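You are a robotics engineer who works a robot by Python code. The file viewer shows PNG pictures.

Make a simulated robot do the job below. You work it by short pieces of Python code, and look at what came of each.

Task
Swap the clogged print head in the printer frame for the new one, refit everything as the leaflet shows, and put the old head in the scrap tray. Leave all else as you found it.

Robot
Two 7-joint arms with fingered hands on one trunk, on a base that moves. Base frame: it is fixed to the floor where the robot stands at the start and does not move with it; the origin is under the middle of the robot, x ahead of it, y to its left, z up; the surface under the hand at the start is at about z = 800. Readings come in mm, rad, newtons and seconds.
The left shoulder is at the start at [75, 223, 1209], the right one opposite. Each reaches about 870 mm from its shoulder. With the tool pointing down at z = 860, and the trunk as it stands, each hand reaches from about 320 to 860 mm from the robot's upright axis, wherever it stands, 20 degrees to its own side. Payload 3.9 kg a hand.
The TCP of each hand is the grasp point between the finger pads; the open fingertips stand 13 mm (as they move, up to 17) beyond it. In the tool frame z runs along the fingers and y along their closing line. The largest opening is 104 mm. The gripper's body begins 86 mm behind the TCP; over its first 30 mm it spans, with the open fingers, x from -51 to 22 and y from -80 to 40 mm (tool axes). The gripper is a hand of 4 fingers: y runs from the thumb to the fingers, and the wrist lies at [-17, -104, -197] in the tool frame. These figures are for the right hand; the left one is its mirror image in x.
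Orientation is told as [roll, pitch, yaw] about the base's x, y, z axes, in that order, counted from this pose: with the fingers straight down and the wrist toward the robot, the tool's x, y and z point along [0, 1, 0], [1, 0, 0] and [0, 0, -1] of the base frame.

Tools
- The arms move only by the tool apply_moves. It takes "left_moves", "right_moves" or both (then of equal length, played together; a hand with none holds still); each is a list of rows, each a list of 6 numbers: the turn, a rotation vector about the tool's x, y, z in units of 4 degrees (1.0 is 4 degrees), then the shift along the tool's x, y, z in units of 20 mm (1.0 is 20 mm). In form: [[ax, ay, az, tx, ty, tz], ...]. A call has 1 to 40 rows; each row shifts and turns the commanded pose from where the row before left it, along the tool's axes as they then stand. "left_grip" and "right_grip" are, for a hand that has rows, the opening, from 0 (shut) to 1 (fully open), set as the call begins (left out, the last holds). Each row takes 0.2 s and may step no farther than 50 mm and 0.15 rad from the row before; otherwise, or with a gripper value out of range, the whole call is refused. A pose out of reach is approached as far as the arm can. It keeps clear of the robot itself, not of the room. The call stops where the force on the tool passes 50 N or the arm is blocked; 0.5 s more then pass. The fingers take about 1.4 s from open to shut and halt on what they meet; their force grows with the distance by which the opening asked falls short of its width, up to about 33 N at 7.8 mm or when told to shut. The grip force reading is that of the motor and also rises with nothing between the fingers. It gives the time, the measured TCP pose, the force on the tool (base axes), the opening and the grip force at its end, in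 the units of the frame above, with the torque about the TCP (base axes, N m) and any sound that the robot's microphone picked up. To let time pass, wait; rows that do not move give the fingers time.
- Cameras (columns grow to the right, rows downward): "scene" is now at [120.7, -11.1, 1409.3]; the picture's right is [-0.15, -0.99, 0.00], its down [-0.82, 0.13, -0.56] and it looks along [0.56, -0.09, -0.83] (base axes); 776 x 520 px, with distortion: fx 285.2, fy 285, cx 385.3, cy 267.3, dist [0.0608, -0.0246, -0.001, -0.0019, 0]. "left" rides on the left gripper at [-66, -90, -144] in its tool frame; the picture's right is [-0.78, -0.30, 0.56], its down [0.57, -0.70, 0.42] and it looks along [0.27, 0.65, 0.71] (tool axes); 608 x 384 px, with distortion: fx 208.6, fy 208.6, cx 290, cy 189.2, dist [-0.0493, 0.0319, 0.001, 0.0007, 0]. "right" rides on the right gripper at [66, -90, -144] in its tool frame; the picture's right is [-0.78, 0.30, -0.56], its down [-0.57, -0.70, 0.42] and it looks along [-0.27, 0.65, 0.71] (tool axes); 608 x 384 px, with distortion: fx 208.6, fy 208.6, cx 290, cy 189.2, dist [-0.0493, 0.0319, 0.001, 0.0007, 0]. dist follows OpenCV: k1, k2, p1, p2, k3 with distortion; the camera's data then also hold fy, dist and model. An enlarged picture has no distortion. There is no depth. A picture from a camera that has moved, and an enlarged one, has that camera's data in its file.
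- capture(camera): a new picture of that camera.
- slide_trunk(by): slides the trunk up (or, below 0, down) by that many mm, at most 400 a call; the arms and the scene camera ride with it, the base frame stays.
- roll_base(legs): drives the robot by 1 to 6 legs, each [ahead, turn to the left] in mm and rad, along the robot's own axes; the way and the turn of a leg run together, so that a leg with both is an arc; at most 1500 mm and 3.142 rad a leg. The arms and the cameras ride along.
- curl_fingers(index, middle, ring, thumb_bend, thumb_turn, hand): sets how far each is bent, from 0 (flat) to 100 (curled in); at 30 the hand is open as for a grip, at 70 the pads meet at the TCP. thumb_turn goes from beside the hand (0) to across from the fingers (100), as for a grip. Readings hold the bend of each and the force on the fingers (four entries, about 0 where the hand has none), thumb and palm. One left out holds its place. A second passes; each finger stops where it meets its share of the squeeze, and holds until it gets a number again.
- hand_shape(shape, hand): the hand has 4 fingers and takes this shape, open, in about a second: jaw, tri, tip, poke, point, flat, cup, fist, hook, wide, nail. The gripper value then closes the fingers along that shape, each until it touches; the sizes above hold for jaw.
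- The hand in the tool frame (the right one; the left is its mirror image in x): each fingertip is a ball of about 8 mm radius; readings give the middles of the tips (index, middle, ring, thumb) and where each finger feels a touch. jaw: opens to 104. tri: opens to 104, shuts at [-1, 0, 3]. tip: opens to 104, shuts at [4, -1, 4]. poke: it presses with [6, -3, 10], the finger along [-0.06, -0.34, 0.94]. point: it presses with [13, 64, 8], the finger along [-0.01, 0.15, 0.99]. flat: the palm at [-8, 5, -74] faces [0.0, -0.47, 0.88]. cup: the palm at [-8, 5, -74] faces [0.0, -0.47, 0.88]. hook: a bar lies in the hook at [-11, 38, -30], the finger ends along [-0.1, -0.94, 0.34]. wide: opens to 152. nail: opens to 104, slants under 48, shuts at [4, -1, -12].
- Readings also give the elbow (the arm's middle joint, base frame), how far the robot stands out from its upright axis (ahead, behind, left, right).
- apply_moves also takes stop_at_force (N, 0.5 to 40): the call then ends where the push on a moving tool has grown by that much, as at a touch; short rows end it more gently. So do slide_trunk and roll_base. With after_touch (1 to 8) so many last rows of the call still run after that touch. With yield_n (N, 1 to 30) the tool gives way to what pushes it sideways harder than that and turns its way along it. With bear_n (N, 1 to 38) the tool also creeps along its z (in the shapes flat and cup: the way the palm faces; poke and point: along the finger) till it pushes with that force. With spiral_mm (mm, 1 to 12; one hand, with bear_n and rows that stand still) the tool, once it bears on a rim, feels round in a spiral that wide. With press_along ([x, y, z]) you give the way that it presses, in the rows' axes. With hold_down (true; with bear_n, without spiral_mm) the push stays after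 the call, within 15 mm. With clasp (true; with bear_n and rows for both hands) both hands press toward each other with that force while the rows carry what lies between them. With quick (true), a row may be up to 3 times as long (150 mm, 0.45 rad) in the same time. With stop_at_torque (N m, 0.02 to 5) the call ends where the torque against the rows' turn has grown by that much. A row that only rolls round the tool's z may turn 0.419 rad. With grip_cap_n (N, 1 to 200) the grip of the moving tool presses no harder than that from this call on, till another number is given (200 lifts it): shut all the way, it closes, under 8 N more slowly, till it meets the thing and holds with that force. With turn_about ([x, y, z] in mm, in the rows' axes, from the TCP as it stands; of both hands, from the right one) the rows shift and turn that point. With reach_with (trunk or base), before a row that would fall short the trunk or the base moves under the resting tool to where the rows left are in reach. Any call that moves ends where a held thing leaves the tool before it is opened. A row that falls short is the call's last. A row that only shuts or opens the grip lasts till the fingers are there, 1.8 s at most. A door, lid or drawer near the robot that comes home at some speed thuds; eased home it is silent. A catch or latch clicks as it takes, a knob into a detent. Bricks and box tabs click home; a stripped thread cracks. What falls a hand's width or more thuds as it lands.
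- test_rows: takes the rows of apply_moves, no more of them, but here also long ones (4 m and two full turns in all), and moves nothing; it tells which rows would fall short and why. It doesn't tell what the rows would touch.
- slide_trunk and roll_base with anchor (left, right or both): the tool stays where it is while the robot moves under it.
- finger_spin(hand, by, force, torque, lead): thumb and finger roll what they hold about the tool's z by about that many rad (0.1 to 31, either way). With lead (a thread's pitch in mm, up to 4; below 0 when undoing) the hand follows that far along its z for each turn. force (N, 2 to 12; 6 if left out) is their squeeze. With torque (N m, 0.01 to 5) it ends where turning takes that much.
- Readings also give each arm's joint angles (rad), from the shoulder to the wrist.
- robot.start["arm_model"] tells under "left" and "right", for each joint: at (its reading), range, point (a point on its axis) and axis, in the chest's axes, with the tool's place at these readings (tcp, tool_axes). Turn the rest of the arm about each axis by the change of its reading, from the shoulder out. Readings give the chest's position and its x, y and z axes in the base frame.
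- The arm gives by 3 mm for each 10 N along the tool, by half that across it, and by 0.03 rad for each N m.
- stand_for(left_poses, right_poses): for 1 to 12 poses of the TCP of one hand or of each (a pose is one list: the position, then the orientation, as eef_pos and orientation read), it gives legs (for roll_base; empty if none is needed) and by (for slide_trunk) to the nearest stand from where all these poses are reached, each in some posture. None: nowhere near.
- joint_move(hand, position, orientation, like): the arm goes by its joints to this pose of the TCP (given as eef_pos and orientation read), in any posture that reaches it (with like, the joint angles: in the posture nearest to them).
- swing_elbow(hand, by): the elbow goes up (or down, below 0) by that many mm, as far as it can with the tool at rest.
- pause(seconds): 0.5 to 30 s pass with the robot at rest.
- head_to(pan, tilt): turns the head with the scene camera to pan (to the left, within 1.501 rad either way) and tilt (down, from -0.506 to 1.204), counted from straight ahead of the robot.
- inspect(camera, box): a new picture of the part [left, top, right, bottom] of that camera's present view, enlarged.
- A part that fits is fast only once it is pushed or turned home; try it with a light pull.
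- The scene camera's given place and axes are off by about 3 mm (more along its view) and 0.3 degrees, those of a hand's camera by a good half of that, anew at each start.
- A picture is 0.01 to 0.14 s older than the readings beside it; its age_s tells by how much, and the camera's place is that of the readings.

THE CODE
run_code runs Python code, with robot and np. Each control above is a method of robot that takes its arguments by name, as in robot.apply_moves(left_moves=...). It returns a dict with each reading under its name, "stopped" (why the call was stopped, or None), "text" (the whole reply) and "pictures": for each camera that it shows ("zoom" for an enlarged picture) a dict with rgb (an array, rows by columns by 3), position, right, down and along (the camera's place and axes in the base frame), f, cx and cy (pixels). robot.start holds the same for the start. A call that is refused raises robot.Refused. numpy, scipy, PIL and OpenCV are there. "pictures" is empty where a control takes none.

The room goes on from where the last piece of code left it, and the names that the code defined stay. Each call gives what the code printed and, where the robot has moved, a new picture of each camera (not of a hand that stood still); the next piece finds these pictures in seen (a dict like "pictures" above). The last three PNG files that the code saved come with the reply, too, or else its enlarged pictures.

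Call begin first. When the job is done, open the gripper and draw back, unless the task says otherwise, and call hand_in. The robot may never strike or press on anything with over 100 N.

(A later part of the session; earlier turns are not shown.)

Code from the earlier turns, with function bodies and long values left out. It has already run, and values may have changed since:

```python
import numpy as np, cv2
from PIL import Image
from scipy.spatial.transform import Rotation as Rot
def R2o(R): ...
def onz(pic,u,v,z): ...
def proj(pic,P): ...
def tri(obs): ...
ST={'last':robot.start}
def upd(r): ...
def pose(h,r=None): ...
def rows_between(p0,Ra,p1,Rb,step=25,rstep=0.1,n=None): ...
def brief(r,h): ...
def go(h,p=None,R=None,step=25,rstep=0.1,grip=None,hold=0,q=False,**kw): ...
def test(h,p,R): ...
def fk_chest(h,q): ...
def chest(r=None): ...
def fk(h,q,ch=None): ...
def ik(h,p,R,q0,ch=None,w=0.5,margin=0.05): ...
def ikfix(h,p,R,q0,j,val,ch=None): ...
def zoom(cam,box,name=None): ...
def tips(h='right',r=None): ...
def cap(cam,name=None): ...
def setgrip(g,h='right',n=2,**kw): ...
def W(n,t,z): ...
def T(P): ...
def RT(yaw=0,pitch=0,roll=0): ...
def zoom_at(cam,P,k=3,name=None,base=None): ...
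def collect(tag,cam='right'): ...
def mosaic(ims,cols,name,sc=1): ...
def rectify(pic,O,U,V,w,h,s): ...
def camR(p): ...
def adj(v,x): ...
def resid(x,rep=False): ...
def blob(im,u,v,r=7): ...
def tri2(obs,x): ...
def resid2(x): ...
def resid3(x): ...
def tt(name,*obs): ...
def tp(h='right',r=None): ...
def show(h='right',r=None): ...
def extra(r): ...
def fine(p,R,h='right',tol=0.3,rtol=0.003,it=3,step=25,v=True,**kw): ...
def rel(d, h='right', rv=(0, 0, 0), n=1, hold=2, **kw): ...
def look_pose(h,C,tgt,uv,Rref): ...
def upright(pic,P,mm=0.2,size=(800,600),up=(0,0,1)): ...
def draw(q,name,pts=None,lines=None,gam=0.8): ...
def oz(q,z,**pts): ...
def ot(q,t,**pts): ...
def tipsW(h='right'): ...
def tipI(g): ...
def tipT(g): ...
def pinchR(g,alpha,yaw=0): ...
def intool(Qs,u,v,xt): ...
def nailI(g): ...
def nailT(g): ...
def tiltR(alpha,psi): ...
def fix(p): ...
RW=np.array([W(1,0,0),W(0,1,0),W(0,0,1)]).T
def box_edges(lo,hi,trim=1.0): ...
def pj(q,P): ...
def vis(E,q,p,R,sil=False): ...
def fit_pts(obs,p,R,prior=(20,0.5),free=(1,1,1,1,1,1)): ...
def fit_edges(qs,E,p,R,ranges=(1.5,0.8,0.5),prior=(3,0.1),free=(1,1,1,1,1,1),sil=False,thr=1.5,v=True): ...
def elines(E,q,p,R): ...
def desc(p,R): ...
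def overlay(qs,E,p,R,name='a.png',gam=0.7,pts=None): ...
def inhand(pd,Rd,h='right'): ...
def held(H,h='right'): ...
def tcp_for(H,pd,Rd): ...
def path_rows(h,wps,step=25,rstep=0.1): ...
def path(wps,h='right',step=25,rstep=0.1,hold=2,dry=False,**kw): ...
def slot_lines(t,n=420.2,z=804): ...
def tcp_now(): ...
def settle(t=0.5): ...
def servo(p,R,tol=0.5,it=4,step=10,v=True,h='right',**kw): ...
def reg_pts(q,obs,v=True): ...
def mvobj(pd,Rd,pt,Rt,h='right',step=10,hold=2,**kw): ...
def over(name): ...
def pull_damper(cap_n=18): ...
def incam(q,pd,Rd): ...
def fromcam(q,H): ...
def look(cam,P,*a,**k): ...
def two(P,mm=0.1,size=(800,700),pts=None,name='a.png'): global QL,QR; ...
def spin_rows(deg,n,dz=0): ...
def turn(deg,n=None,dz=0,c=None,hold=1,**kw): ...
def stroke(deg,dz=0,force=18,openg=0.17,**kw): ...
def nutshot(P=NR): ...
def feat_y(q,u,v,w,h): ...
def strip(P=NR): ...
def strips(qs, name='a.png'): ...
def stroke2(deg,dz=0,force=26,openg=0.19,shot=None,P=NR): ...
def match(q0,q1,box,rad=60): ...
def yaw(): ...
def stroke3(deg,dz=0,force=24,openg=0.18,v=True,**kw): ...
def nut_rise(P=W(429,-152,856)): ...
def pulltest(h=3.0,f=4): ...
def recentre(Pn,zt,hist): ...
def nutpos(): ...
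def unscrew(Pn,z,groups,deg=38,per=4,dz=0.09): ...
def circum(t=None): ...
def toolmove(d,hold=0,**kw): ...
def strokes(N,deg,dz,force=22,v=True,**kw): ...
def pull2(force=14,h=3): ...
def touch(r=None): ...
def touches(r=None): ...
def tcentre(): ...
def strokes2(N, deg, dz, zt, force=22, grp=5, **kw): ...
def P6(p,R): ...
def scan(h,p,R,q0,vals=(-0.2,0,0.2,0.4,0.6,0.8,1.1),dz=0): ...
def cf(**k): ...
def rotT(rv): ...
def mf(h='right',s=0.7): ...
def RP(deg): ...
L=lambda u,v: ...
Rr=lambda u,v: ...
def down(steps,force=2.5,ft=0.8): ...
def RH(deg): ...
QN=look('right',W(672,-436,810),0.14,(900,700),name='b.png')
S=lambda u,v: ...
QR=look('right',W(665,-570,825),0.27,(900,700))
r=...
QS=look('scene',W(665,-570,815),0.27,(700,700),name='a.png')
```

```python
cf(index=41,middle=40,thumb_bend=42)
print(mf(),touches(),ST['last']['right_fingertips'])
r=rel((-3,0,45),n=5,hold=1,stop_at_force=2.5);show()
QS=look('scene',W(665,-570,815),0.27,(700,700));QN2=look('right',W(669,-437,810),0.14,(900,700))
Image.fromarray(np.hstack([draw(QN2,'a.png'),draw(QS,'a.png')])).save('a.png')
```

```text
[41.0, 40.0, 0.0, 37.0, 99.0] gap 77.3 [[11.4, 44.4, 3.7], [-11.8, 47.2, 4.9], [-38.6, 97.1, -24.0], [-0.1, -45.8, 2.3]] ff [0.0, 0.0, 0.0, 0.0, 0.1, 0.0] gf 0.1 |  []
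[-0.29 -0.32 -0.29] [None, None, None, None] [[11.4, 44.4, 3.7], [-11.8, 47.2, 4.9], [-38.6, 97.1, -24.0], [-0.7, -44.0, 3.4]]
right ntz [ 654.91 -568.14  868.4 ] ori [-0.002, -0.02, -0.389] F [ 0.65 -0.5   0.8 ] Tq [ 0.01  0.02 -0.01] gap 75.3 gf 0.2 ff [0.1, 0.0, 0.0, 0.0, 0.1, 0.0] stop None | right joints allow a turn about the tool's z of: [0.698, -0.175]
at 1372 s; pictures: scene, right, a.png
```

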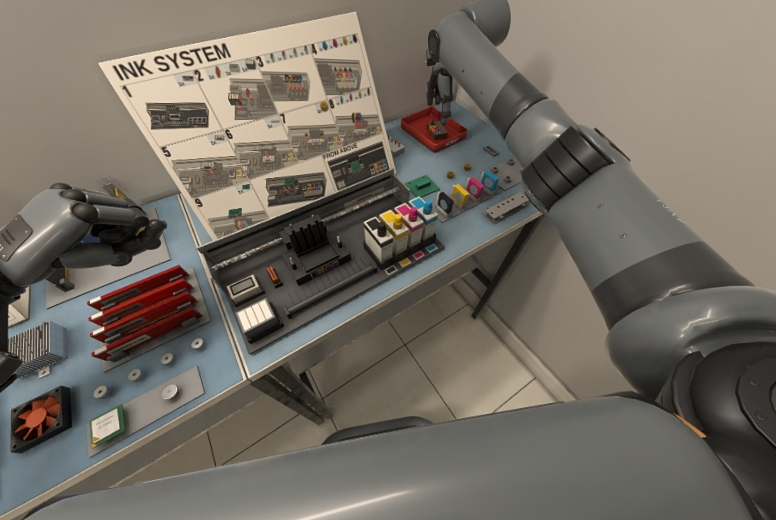

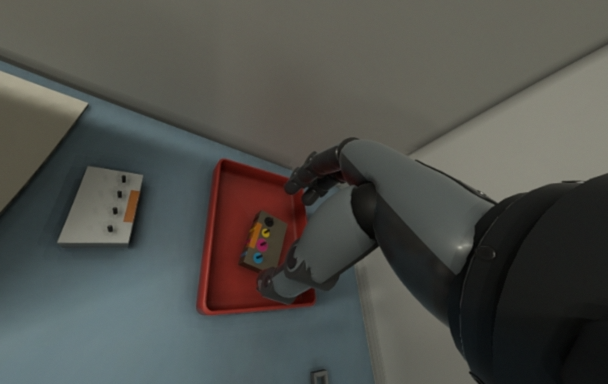

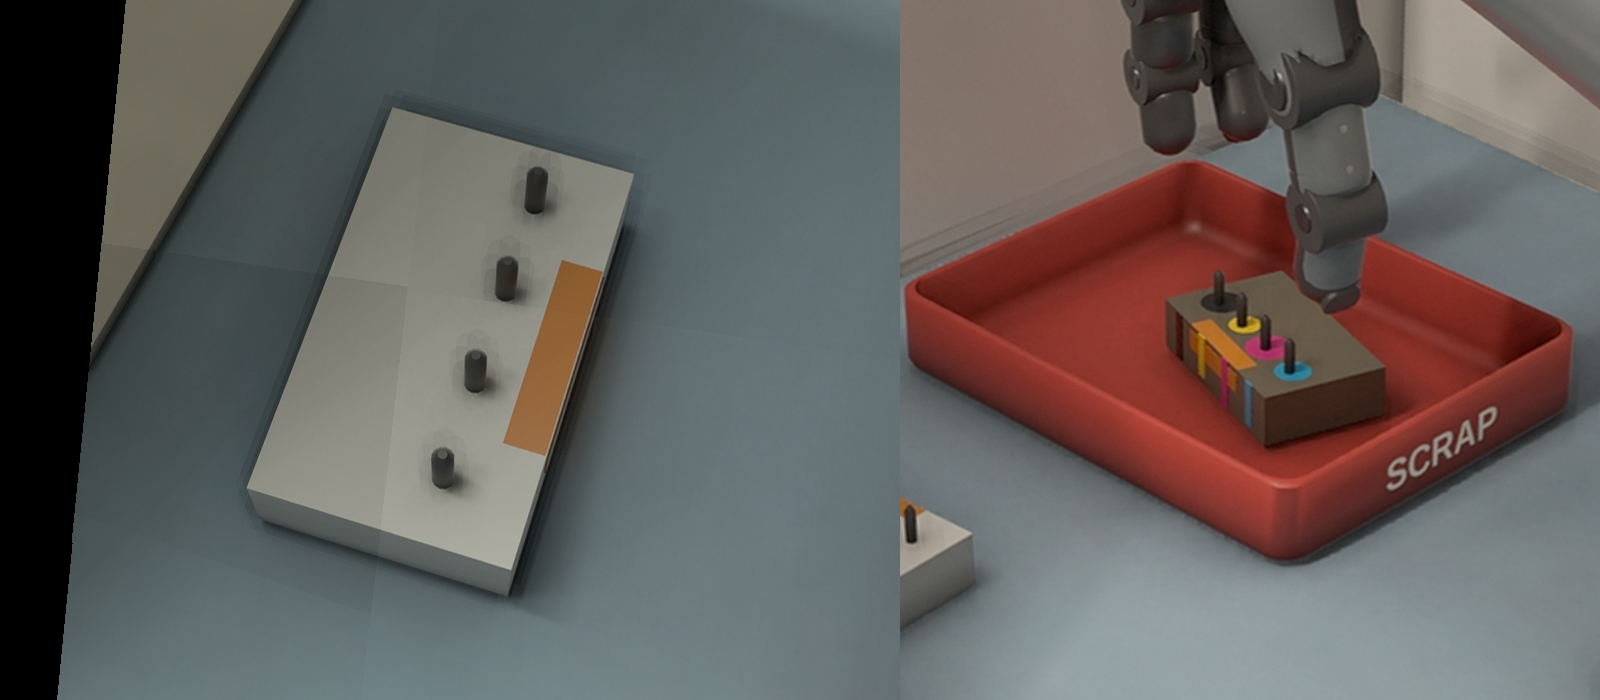

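```python
HC={'BL':(30,18,16),'BR':(30,-18,16),'FR':(-30,-18,16),'FL':(-30,18,16)}
o1={'BL':(335,177),'BR':(582,180),'FR':(592,532),'FL':(312,528)}
o2={'BL':(392,108),'BR':(634,174),'FR':(513,570),'FL':(247,488)}
for q,o in((QN,o1),(QN2,o2)):
    pn,Rn=fit_pts([(q,HC[k],np.array(o[k])) for k in HC],W(669,-437,800),RW@Rot.from_rotvec([0,0,0.12]).as_matrix(),free=(1,1,1,0,0,1))
    print(T(pn),np.degrees(Rot.from_matrix(RW.T@Rn).as_rotvec()))
for k in HC: tt(k,(QN,)+o1[k],(QN2,)+o2[k])
r=upd(robot.hand_shape(shape='tri',hand='right'));r=setgrip(0.72,n=5,grip_cap_n=14);print(r['right_finger_gap'],r['right_fingertips'])
path([(W(640,-500,870),RT(np.radians(-10))),(W(669,-437,860),RT(np.radians(3))),(W(669,-437,815),RT(np.radians(3)))],dry=True)
QS=look('scene',W(360,-415,810),0.3,(1000,700),name='a.png',lines=[[W(327,-380,800),W(363,-380,800),W(363,-440,800),W(327,-440,800),W(327,-380,800)]])
```

```text
pt rms mm 0.01
[ 669.29 -437.12  799.38] [0.   0.   6.89]
pt rms mm 0.05
[ 669.56 -436.54  801.34] [0.   0.   7.08]
BL [ 698.47 -414.72  814.06] [0.69, 0.69]
BR [ 704.14 -450.74  812.36] [0.56, 0.56]
FR [ 642.94 -458.24  813.44] [0.33, 0.33]
FL [ 638.08 -422.17  814.55] [0.58, 0.58]
77.1 [[11.1, 43.5, 4.7], [-11.7, 44.9, 4.2], [-30.5, -7.6, -53.9], [0.3, -46.0, 2.8]]
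every row is in reach
right fingertips at the last pose, as now bent (base frame): [[823.0, -104.0, 811.0], [834.0, -123.0, 811.0], [796.0, -164.0, 869.0], [748.0, -154.0, 812.0]]
at 1375 s; pictures: scene, a.png
```

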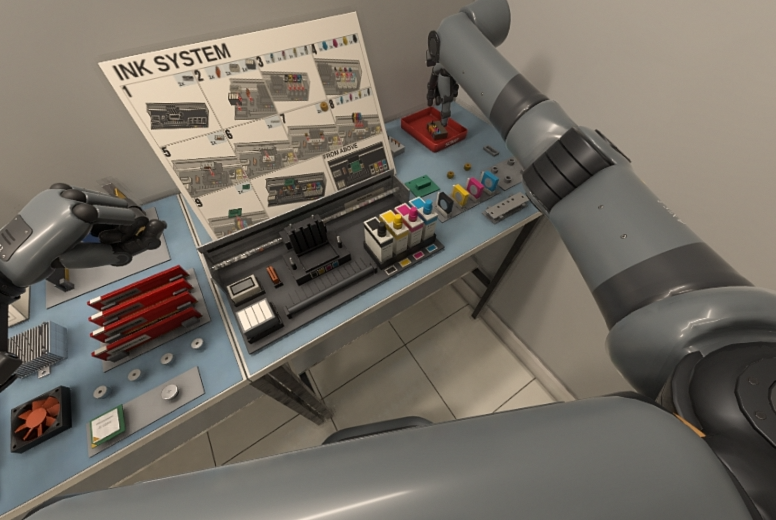

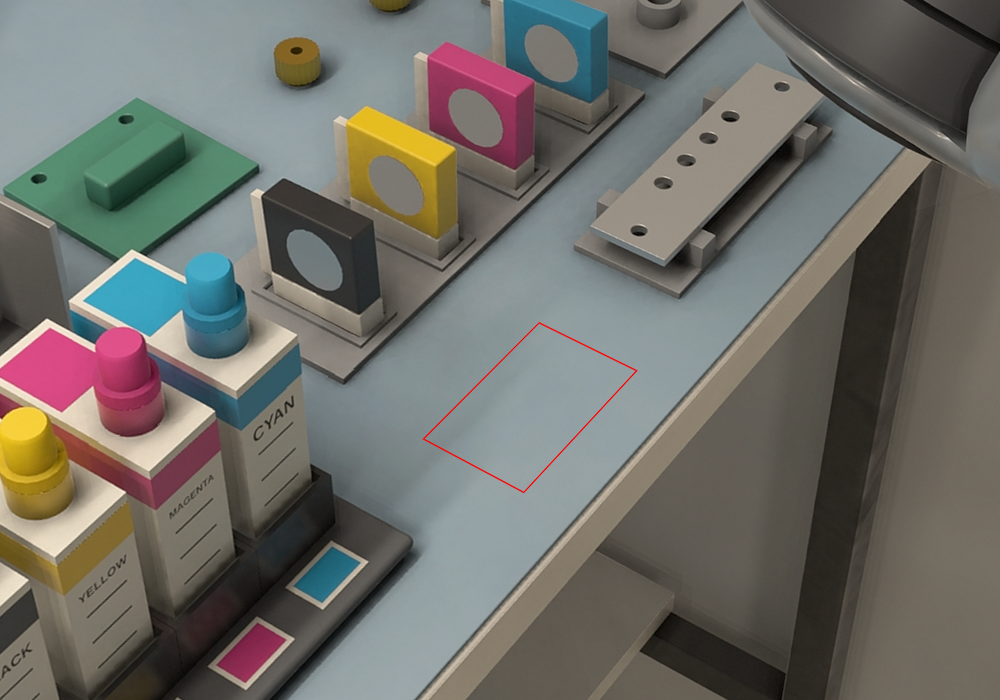

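```python
oz(QS,808,base=(411,540));oz(QS,887,tankFR=(298,337),tankBR=(131,252),tankFL=(237,392));oz(QS,800,edge=(700,375),rack=(345,381))
r=path([(W(640,-510,870),RT(np.radians(-10))),(W(655,-460,860),RT(np.radians(0)))],step=14,stop_at_force=3)
QS=look('scene',W(640,-430,940),0.55,(800,800));QR=look('right',W(669,-437,820),0.22,(800,800))
Image.fromarray(np.hstack([draw(QR,'a.png'),draw(QS,'a.png')])).save('a.png');print(T(np.array(r['right_elbow'])),r['right_joint angles'])
```

```text
base [ 338.33 -341.92  808.  ]; 
tankFR [ 359.25 -326.88  887.  ]; tankBR [ 414.59 -326.17  887.  ]; tankFL [ 359.29 -303.58  887.  ]; 
edge [ 310.11 -449.47  800.  ]; rack [ 396.35 -385.25  800.  ]; 
right ntz [ 655.41 -459.87  859.9 ] ori [0.002, 0.0, -0.002] F [ 0.35  0.06 -0.5 ] Tq [0.   0.01 0.01] gap 77.1 gf 0.1 ff [0.1, 0.0, 0.0, 0.0, 0.0, 0.1] stop None | right joints allow a turn about the tool's z of: [1.396, -0.349]
[ 214.6  -414.17  983.8 ] [1.154, 0.538, -0.627, 1.011, 0.958, -1.178, 0.08]
at 1380 s; pictures: scene, right, a.png
```

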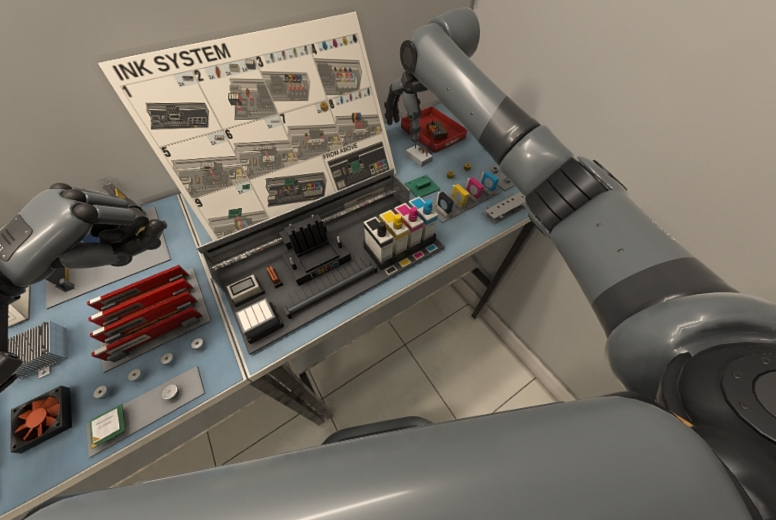

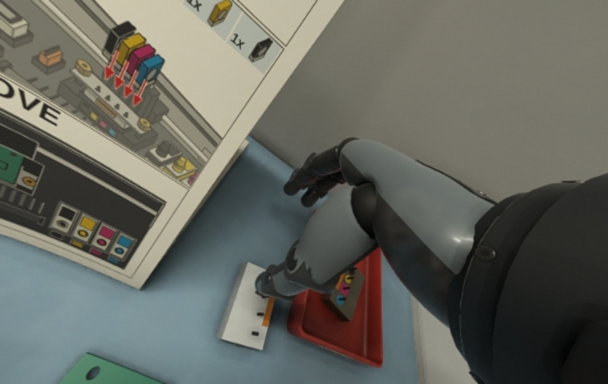

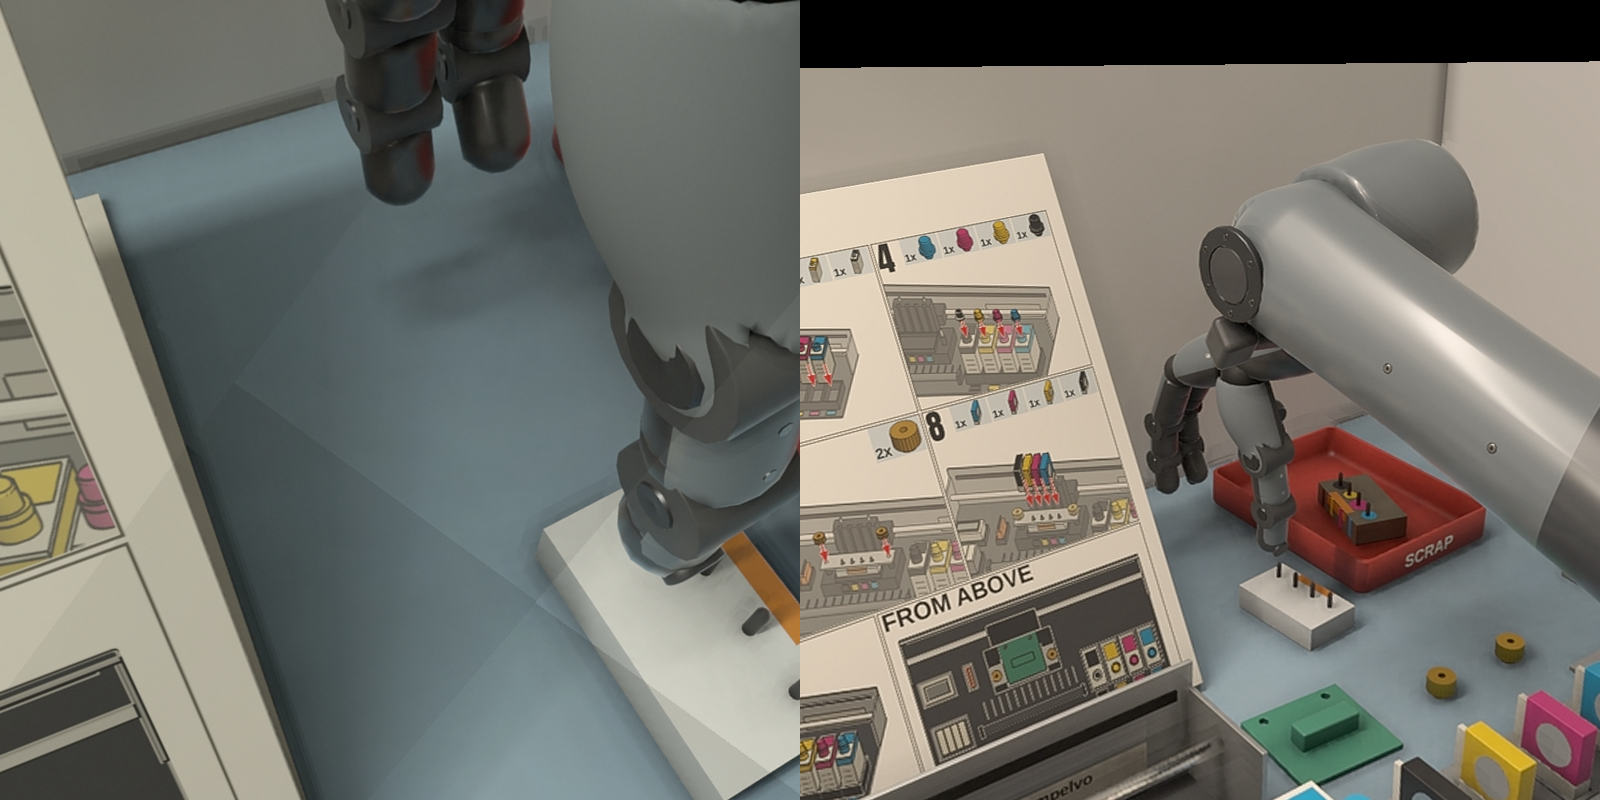

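```python
Pg=onz(QS,1297-800,598,816);print(T(Pg))
r=upd(robot.pause(seconds=1.0));print(extra(r),touches())
QR=look('right',Pg,0.16,(800,800));QS=look('scene',Pg,0.2,(800,800))
Image.fromarray(np.hstack([draw(QR,'a.png'),draw(QS,'a.png')])).save('a.png')
```

```text
[ 600.24 -471.38  816.  ]
 [None, None, None, None]
at 1381 s; pictures: scene, a.png
```

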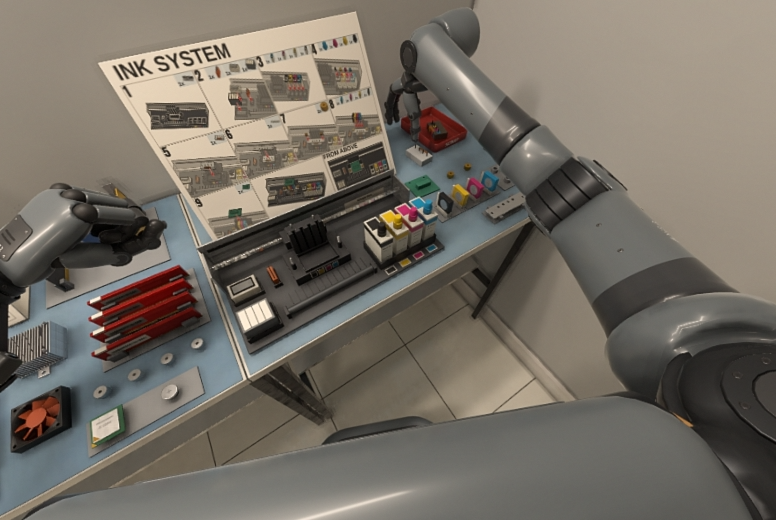

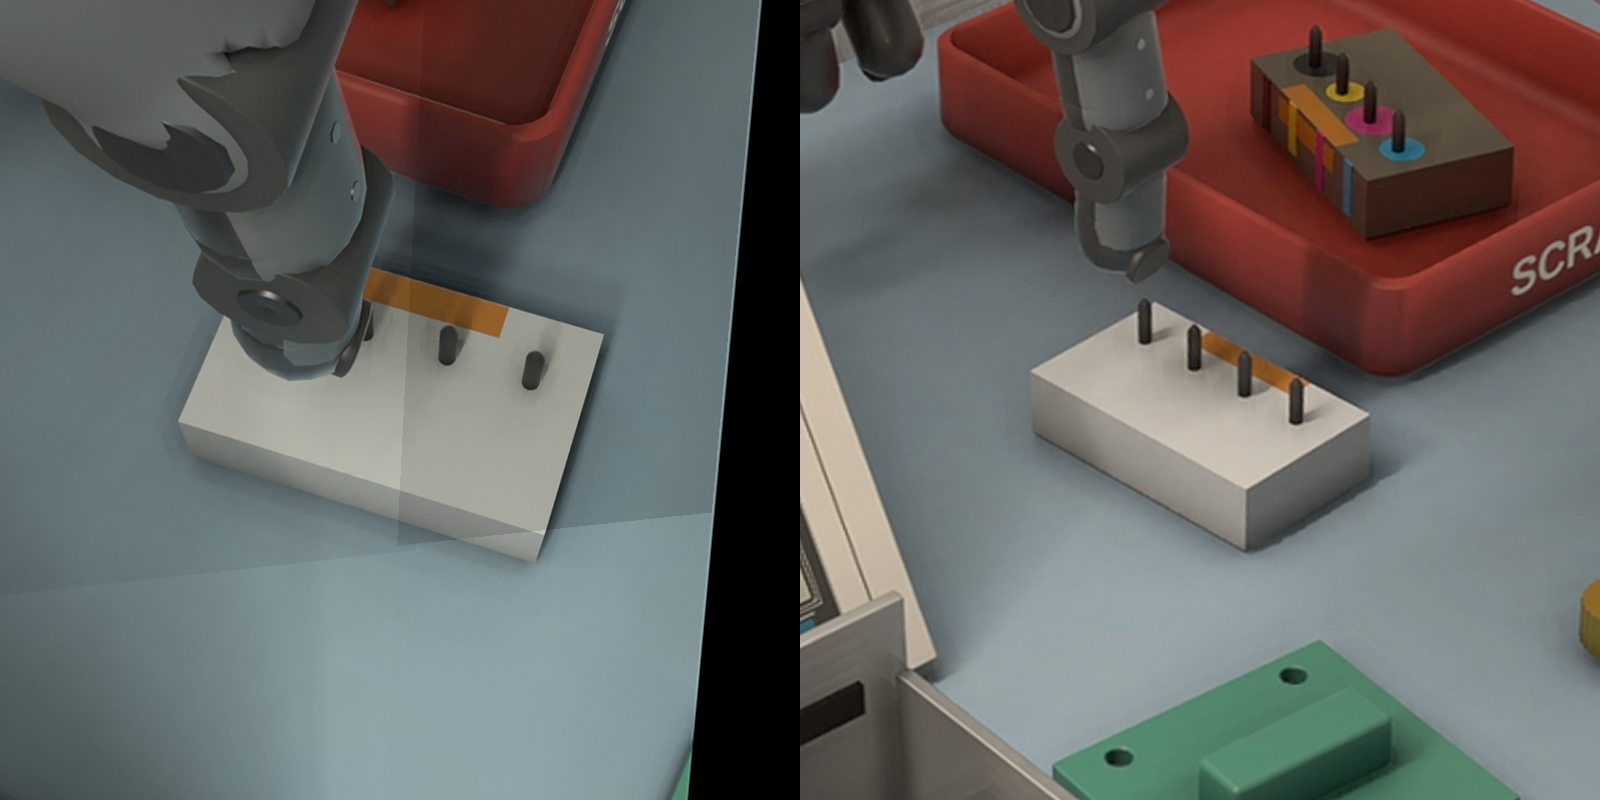

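```python
obs=[(QR,HC['BL'],np.array((180,421))),(QR,HC['FL'],np.array((544,531))),(QR,HC['FR'],np.array((603,334))),(QR,(-30,18,0),np.array((535,563)))]
pn,Rn=fit_pts(obs,W(600,-471,800),RW@Rot.from_rotvec([0,0,0.12]).as_matrix(),free=(1,1,0,0,0,1))
yn=np.degrees(Rot.from_matrix(RW.T@Rn).as_rotvec())[2];print(T(pn),yn)
obs=[(QS,HC[k],np.array(uv)-[800,0]) for k,uv in dict(BL=(1032,373),BR=(1155,302),FR=(1369,413),FL=(1246,488)).items()]
p2,R2=fit_pts(obs,W(600,-471,800),RW@Rot.from_rotvec([0,0,0.12]).as_matrix(),free=(1,1,0,0,0,1));print(T(p2),np.degrees(Rot.from_matrix(RW.T@R2).as_rotvec()))
Rn_h=rotT([0,0,yn])@rotT([0,-1.0,0])@RT(0)
r=path([(pn+[0,0,58],Rn_h),(pn+[0,0,42],Rn_h)],step=14,stop_at_force=3)
QR=look('right',pn+[0,0,20],0.18,(800,800));QS=look('scene',pn+[0,0,20],0.2,(800,800))
EH=box_edges((-30,-18,0),(30,18,16))
overlay([QR,QS],EH,pn,Rn,pts=list(tipsW()))
```

```text
pt rms mm 0.11
[ 602.75 -474.87  800.  ] 6.166748313123467
pt rms mm 0.25
[ 602.59 -473.07  800.  ] [0.   0.   6.18]
right ntz [ 603.78 -475.05  840.7 ] ori [0.0, -0.019, 0.113] F [-0.84 -0.18  0.4 ] Tq [0.   0.03 0.01] gap 77.1 gf 0.0 ff [0.1, 0.0, 0.0, 0.0, 0.1, 0.0] stop None | right joints allow a turn about the tool's z of: [1.92, -0.698]
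at 1385 s; pictures: scene, right, a.png
```

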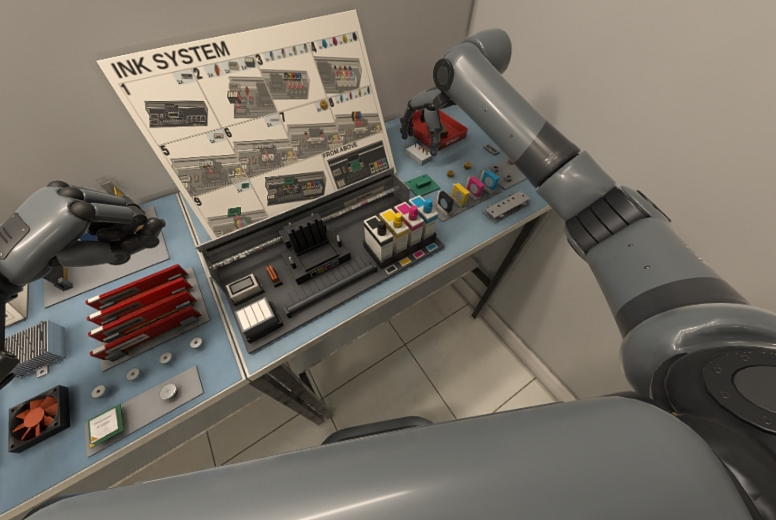

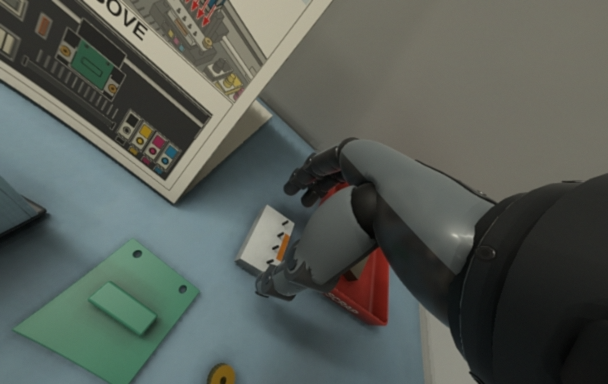

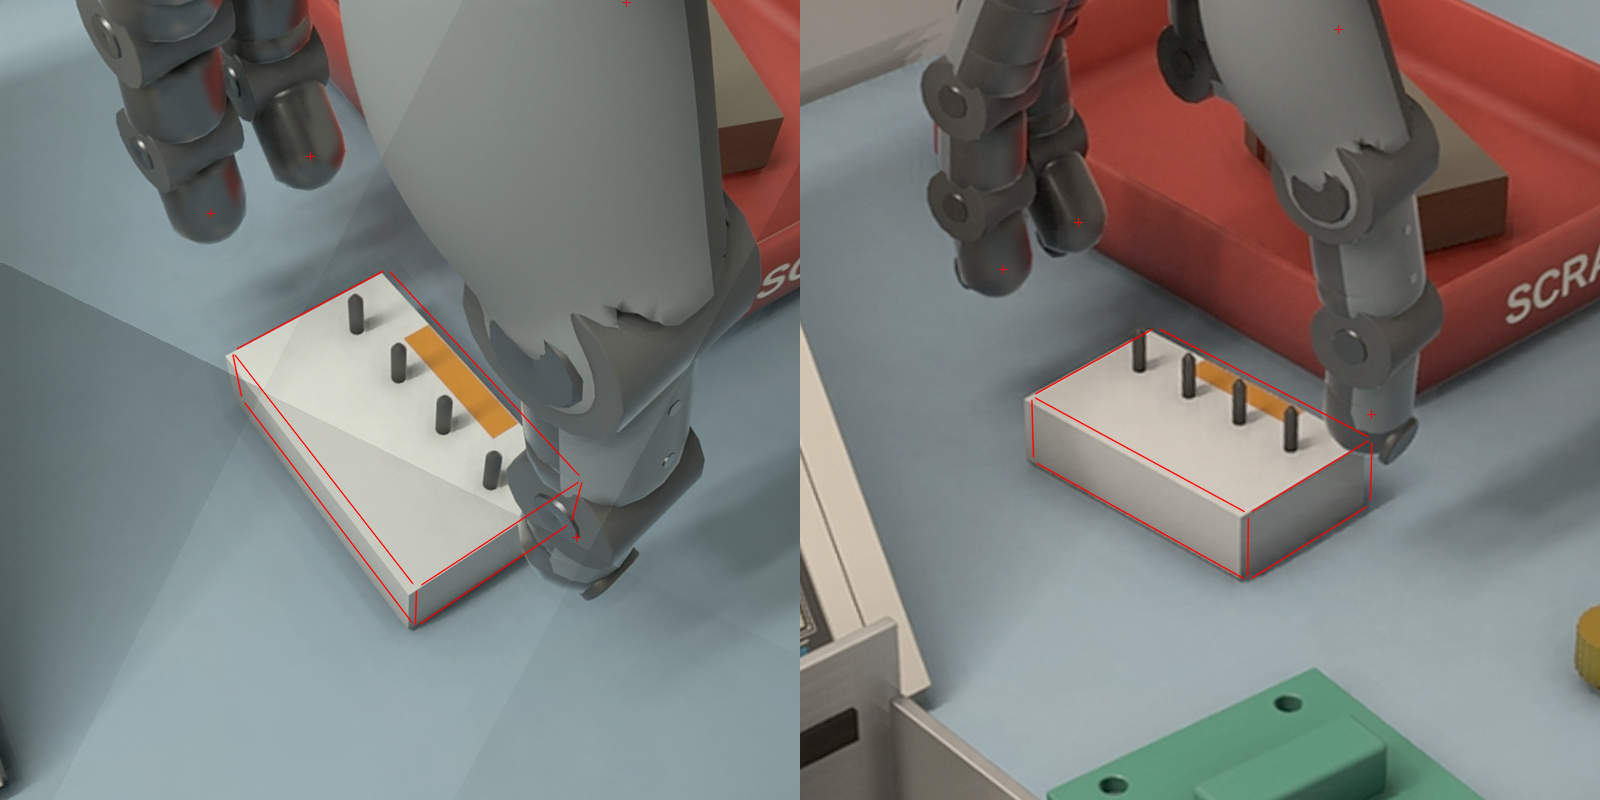

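```python
p,R=pose('right')
r=go('right',pn+W(0,1,16.5),Rn_h,step=8,hold=2,q=True,stop_at_force=2.5);show()
if not r['stopped']:
    r=setgrip(0.0,n=3,grip_cap_n=12);show();print(touches())
    r=rel((0,0,20),n=4,hold=2);show();print(touches())
QR=look('right',pn+[0,0,25],0.18,(800,800));QS=look('scene',pn+[0,0,25],0.2,(800,800))
Image.fromarray(np.hstack([draw(QR,'a.png'),draw(QS,'a.png')])).save('a.png')
```

```text
right ntz [ 603.4  -474.66  816.8 ] ori [0.0, -0.02, 0.103] F [-0.17 -0.14  0.8 ] Tq [ 0.   -0.02  0.02] gap 77.1 gf 0.1 ff [0.1, 0.0, 0.1, 0.0, 0.0, 0.0] stop None | right joints allow a turn about the tool's z of: [1.92, -0.698]
right ntz [ 603.36 -474.75  816.8 ] ori [0.0, -0.02, 0.103] F [ 0.37 -0.16 -0.6 ] Tq [-0.02  0.02  0.  ] gap 54.9 gf 12.3 ff [5.4, 5.5, 0.0, 0.0, 10.7, 0.0] stop None | right joints allow a turn about the tool's z of: [1.92, -0.698]
[[10.5, 26.1, 3.7], [-11.3, 27.3, 3.7], None, [-0.3, -32.8, 3.2]]
right ntz [ 603.27 -472.97  837.7 ] ori [0.0, -0.02, 0.103] F [-0.31  0.03 -0.5 ] Tq [ 0.   -0.02 -0.01] gap 54.8 gf 11.7 ff [5.5, 6.0, 0.1, 0.1, 11.5, 0.0] stop None | right joints allow a turn about the tool's z of: [1.92, -0.698]
[[9.7, 27.3, 3.9], [-11.1, 27.3, 3.8], None, [-0.5, -32.9, 3.2]]
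at 1390 s; pictures: scene, right, a.png
```

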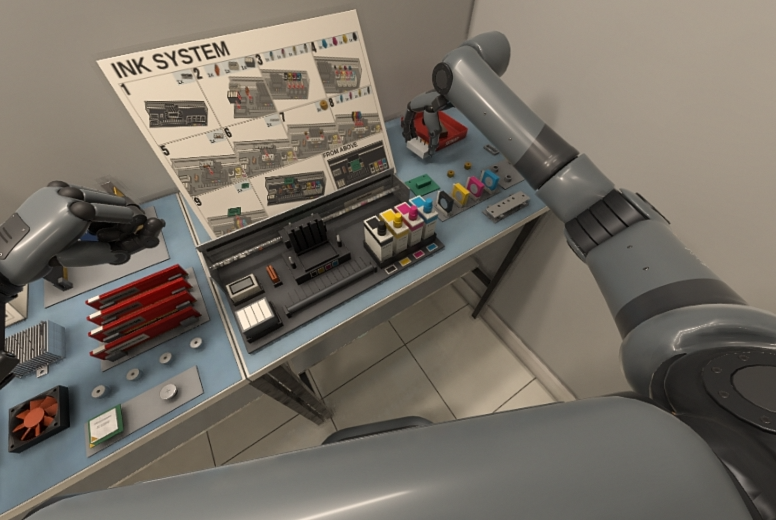

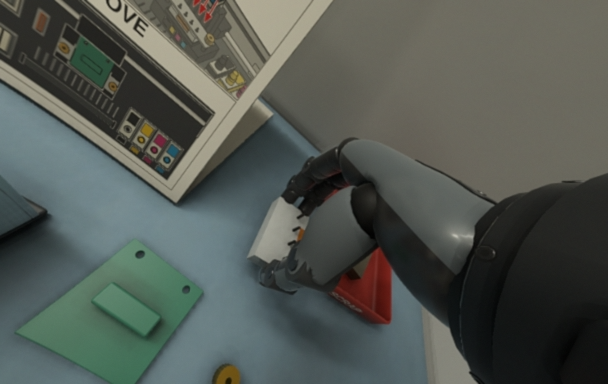

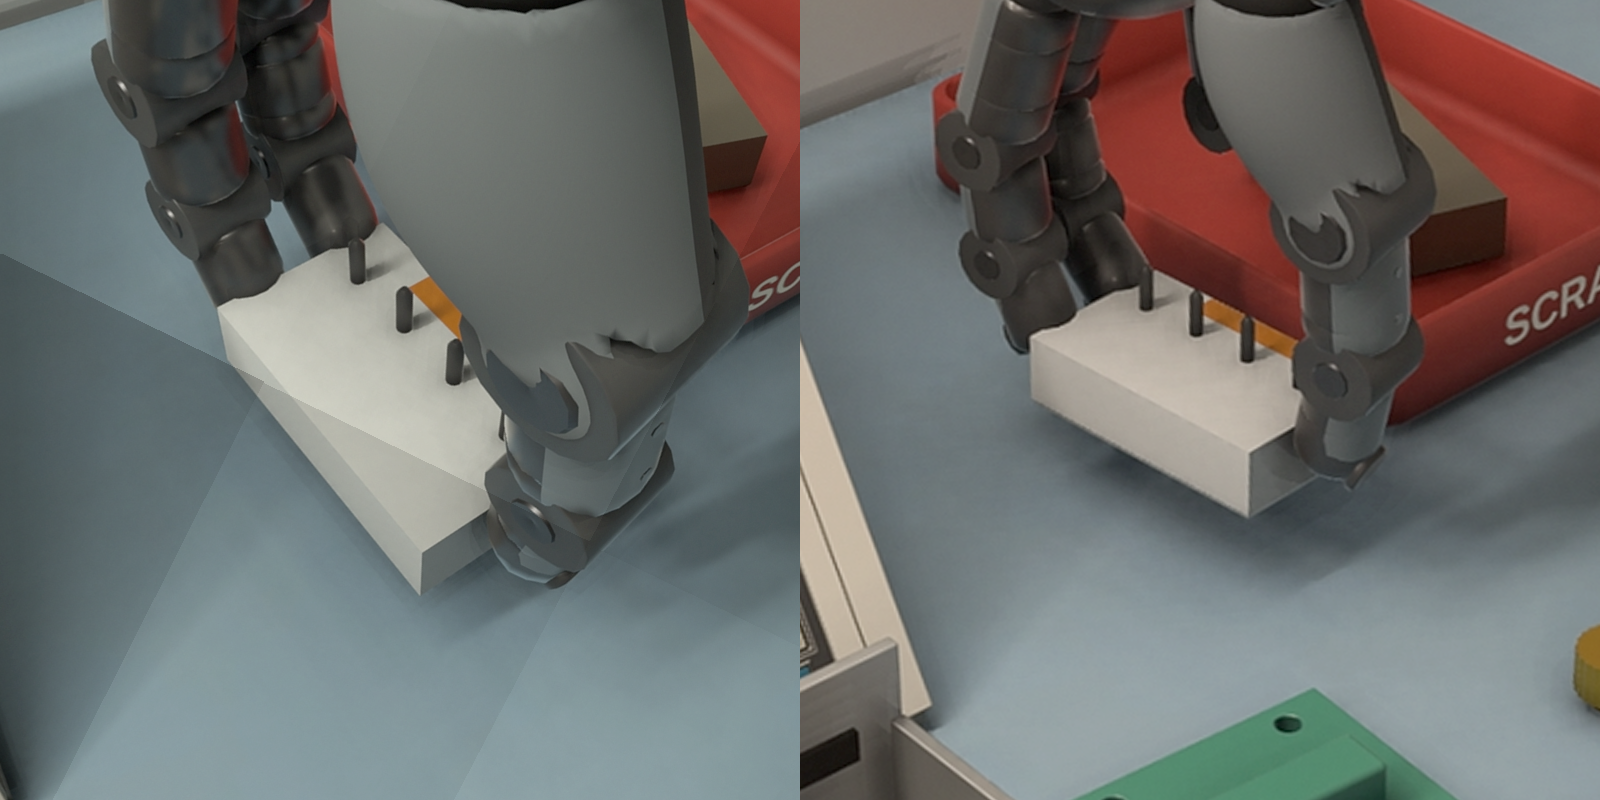

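```python
Dn=rotT([0,-1.0,0])@RT(0);
def RN(deg): return rotT([0,0,deg])@Dn
r=path([(W(600,-475,900),RN(6)),(W(500,-470,920),RN(-10))],step=16,hold=1)
r=upd(robot.slide_trunk(by=160,anchor='both',stop_at_force=8));show();show('left')
print(r['chest position'],r['right_elbow'],r['left_elbow'],r['right_joint angles'],r['left_joint angles'],touches())
for a in(-90,-85):
    path([(W(400,-440,920),RN(-50)),(W(348,-408,900),RN(a)),(W(348,-408,816),RN(a))],dry=True)
q0=np.array(r['right_joint angles'])
print('regrasp');scan('right',W(348,-408,817),RN(82),np.array([0.8,0.6,-0.8,1.9,1.4,-1.3,-0.5]))
print('setdown');scan('right',W(348,-408,817),RN(-90),np.array([0.279, 0.74, -0.489, 1.92, 0.122, -1.885, 1.662]))
```

```text
right ntz [ 499.86 -471.31  920.6 ] ori [0.005, -0.013, -0.172] F [-0.39 -0.16  0.  ] Tq [-0.01 -0.01 -0.03] gap 54.8 gf 12.3 ff [5.6, 5.6, 0.0, 0.0, 11.2, 0.1] stop None | right joints allow a turn about the tool's z of: [2.618, -1.92]
right ntz [ 499.95 -471.35  920.5 ] ori [0.005, -0.013, -0.17] F [ 0.55 -1.   -0.6 ] Tq [-0.   -0.01 -0.01] gap 51.9 gf 11.8 ff [5.6, 5.7, 0.1, 0.1, 11.4, 0.1] stop None | 
left ntz [489.17  54.75 956.6 ] ori [0.158, -0.864, -1.365] F [0.34 0.29 0.7 ] Tq [-0.01  0.    0.02] gap 0.2 gf 0.0 ff [0.1, 0.0, 0.0, 0.0, 0.0, 0.1] stop None | 
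[0.1, 0.0, 1205.9] [230.9, -418.6, 1053.8] [-8.6, 503.5, 1167.2] [0.532, 0.859, -0.536, 1.777, 0.737, -1.148, 0.469] [-0.696, 1.391, -0.117, 2.206, 0.412, 0.564, 0.374] [[9.4, 26.5, 3.9], [-10.7, 26.3, 3.4], None, [0.1, -34.6, 2.7]]
every row is in reach
right fingertips at the last pose, as now bent (base frame): [[504.0, -261.0, 813.0], [484.0, -269.0, 813.0], [452.0, -242.0, 880.0], [466.0, -199.0, 812.0]]
every row is in reach
right fingertips at the last pose, as now bent (base frame): [[506.0, -259.0, 813.0], [487.0, -269.0, 813.0], [453.0, -245.0, 880.0], [463.0, -200.0, 812.0]]
regrasp
   [ 0.26  0.4  -0.02  1.69  1.14 -1.92 -1.43] 0.0 elbow [  32.63 -373.47  956.88] base [ 178.79 -329.51  956.88]
   [ 0.27  0.6  -0.17  1.71  1.33 -1.76 -1.38] 0.0 elbow [  13.02 -416.22  982.29] base [ 177.85 -376.54  982.29]
   [ 0.32  0.8  -0.34  1.72  1.52 -1.58 -1.35] 0.0 elbow [   2.38 -455.47 1019.11] base [ 183.74 -416.77 1019.11]
   [ 0.53  1.1  -0.73  1.72  1.83 -1.28 -1.38] 0.0 elbow [   8.26 -503.87 1098.85] base [ 208.42 -458.82 1098.85]
setdown
   [-0.03 -0.2  -0.24  1.79 -0.85 -1.62  1.24] 0.0 elbow [  20.74 -182.36  923.29] base [  91.71 -158.98  923.29]
   [ 0.01  0.   -0.35  1.82 -0.67 -1.74  1.37] 0.0 elbow [   6.69 -234.76  916.98] base [  99.71 -212.63  916.98]
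   [ 0.06  0.2  -0.48  1.86 -0.48 -1.84  1.52] 0.0 elbow [  -1.92 -289.78  921.78] base [ 113.75 -266.53  921.78]
   [ 0.13  0.4  -0.6   1.9  -0.26 -1.91  1.7 ] 0.0 elbow [  -4.2  -345.33  938.49] base [ 133.8  -318.38  938.49]
   [ 0.23  0.6  -0.75  1.95 -0.03 -1.94  1.91] 0.0 elbow [   1.01 -399.2   968.22] base [ 160.05 -365.72  968.22]
   [ 0.38  0.8  -0.94  2.01  0.22 -1.92  2.13] 0.0 elbow [  15.85 -449.1  1013.61] base [ 193.55 -405.55 1013.61]
   [ 1.1   1.1  -1.71  2.13  0.73 -1.63  2.63] 2.7 elbow [  91.4 -506.5 1171.6] base [ 285.73 -428.09 1171.6 ]
at 1403 s; pictures: scene, right
```

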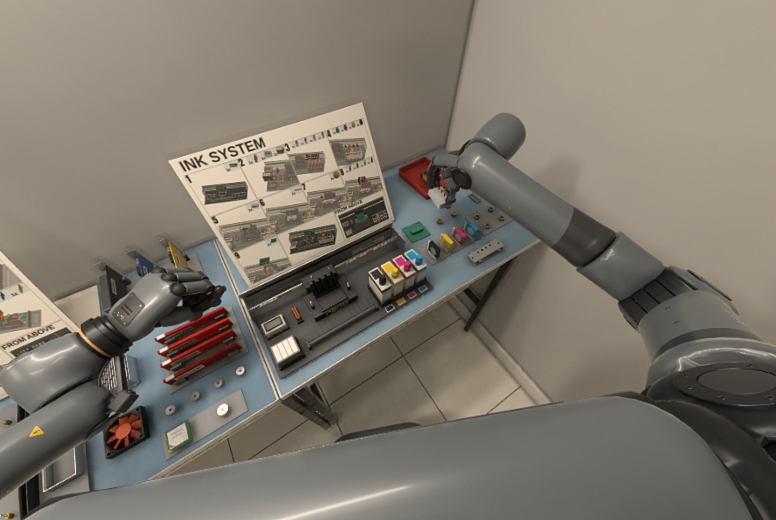

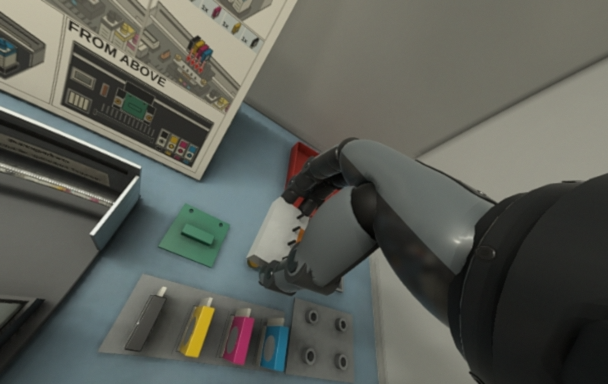

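```python
r=path([(W(400,-440,920),RN(-50)),(W(343,-412,900),RN(-85))],step=16,rstep=0.08,hold=1);print(touches(),r['right_joint angles'],T(np.array(r['right_elbow'])))
r=go('right',W(343,-412,845),RN(-85),step=12,hold=1,q=True,stop_at_force=2.5);show()
QL=look('left',W(350,-330,900),0.3,(800,800));QR=look('right',W(343,-412,825),0.25,(800,800))
Image.fromarray(np.hstack([draw(QR,'a.png'),draw(QL,'a.png')])).save('a.png')
```

```text
right ntz [ 342.9  -411.49  901.3 ] ori [-0.001, -0.027, -1.486] F [ 0.22  0.01 -1.1 ] Tq [-0.02 -0.01  0.02] gap 51.9 gf 12.0 ff [5.5, 5.7, 0.0, 0.0, 11.1, 0.0] stop None | right joints allow a turn about the tool's z of: [0.524, -5.236]
[[9.9, 26.5, 3.9], [-10.6, 26.4, 3.2], None, [-0.4, -33.7, 2.9]] [0.504, 0.976, -0.911, 2.236, 0.414, -2.012, 2.117] [  19.54 -483.89 1063.8 ]
right ntz [ 342.55 -411.77  842.8 ] ori [0.001, -0.018, -1.485] F [ 0.38 -0.38 -1.4 ] Tq [-0.01 -0.02  0.02] gap 51.9 gf 12.0 ff [5.5, 6.1, 0.0, 0.1, 11.5, 0.0] stop None | right joints allow a turn about the tool's z of: [0.698, -1.745]
at 1410 s; pictures: scene, right, a.png
```

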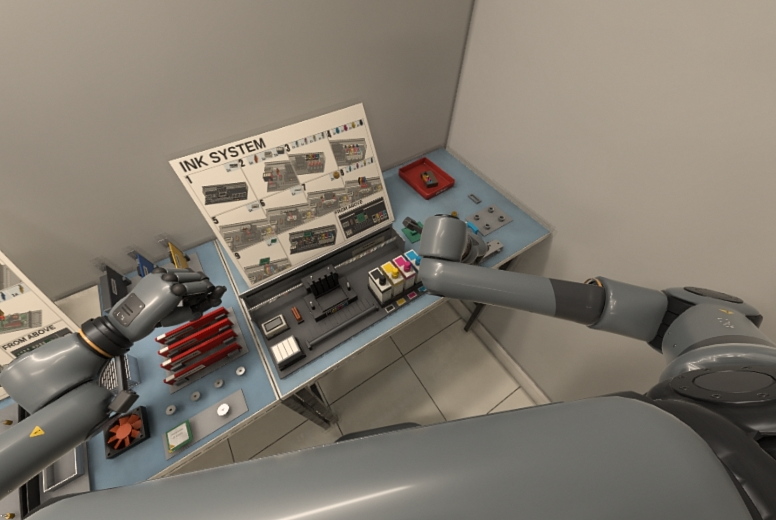

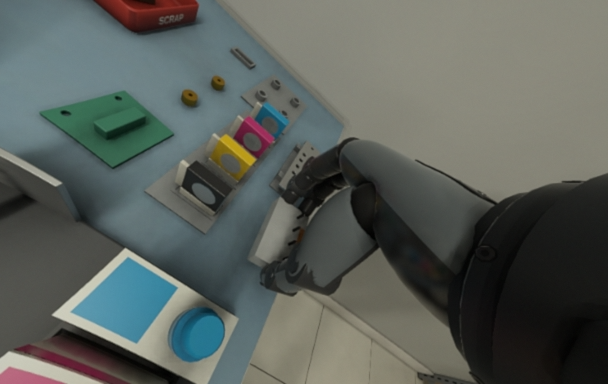

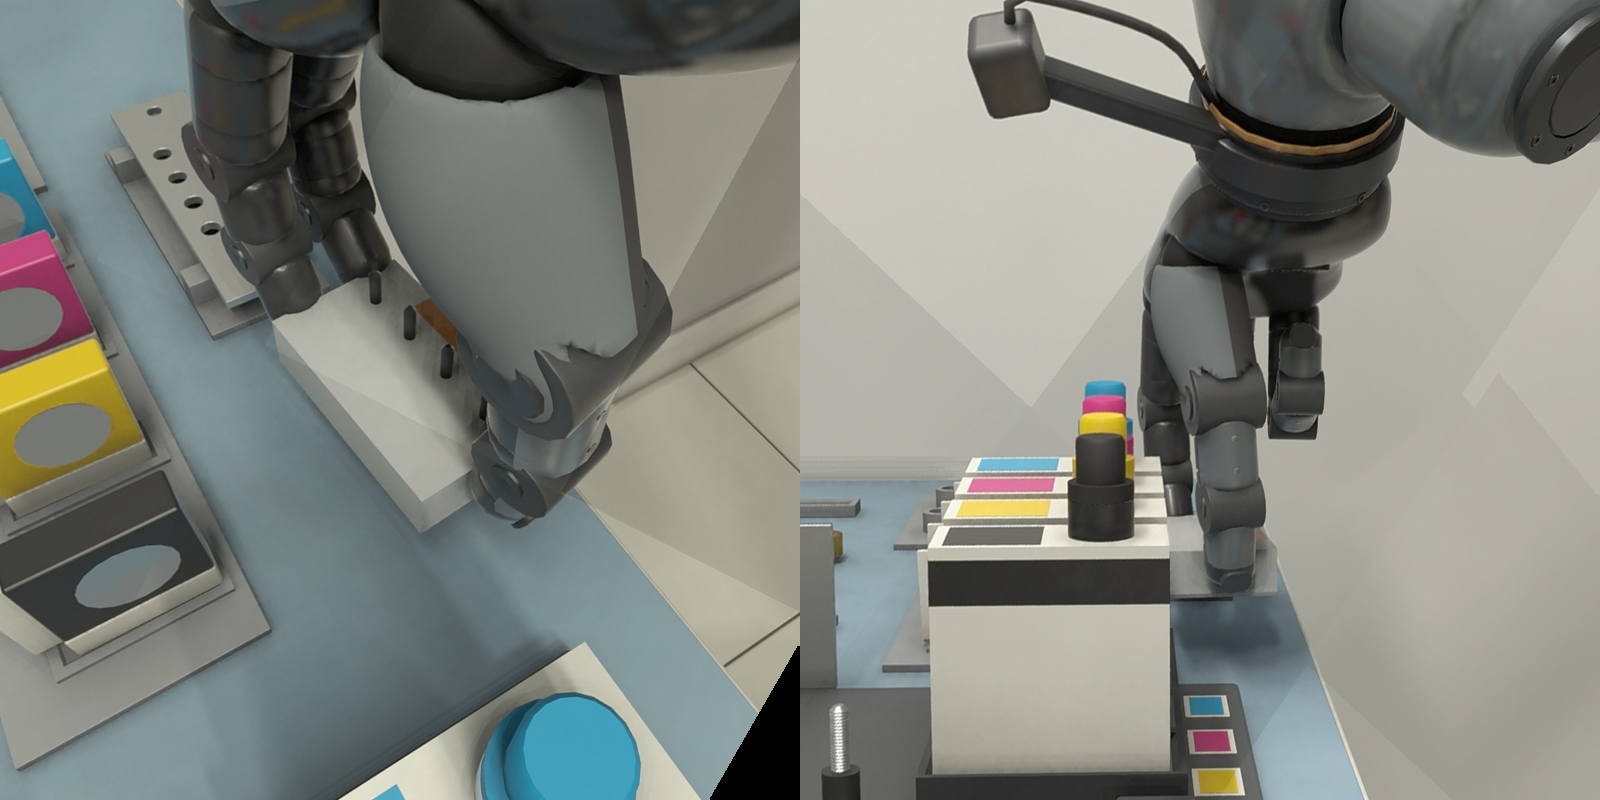

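```python
r=rel((1,0,-21),n=3,hold=1,stop_at_force=2.5);show()
if not r['stopped']:
    r=rel((0,0,-9),n=9,hold=1,stop_at_force=1.5);show()
print(mf(),touches())
r=setgrip(0.68,n=3);show()
r=rel((0,0,35),n=4,hold=2,stop_at_force=2.5);show()
QR=look('right',W(344,-408,812),0.16,(800,800),name='a.png')
```

```text
right ntz [ 343.85 -412.55  821.7 ] ori [0.003, -0.016, -1.483] F [-0.63  0.82 -0.3 ] Tq [ 0.01 -0.01  0.01] gap 51.9 gf 11.6 ff [5.8, 5.7, 0.0, 0.0, 11.3, 0.1] stop None | right joints allow a turn about the tool's z of: [0.698, -1.745]
right ntz [ 344.17 -411.06  817.4 ] ori [0.005, -0.018, -1.483] F [-0.01  0.22 -0.5 ] Tq [ 0.01 -0.04  0.02] gap 52.4 gf 12.0 ff [6.0, 5.1, 0.0, 0.1, 11.1, 0.0] stop stopped in row 8 (right hand): the force on the tool changed by as much as was asked; the commanded pose now lies on the row's line, as far along as the tool got | right joints allow a turn about the tool's z of: [0.698, -1.92] / stopped in row 8 (right hand): the force on the tool changed by as much as was asked; the commanded pose now lies on the row's line, as far along as the tool got
[-0.01 -0.25  0.46] [[9.7, 25.7, 3.8], [-11.2, 26.1, 4.4], None, [-0.4, -34.3, 2.9]]
right ntz [ 344.18 -411.28  817.1 ] ori [0.003, -0.018, -1.485] F [0.37 0.6  0.1 ] Tq [-0.02 -0.02  0.  ] gap 69.4 gf 0.0 ff [0.1, 0.1, 0.1, 0.0, 0.1, 0.0] stop None | right joints allow a turn about the tool's z of: [0.698, -1.92]
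right ntz [ 343.79 -412.2   852.8 ] ori [0.004, -0.014, -1.484] F [-0.25  0.43  0.6 ] Tq [ 0.01 -0.    0.01] gap 69.4 gf 0.0 ff [0.0, 0.1, 0.0, 0.1, 0.1, 0.0] stop None | right joints allow a turn about the tool's z of: [0.698, -1.745]
at 1417 s; pictures: scene, right, a.png
```

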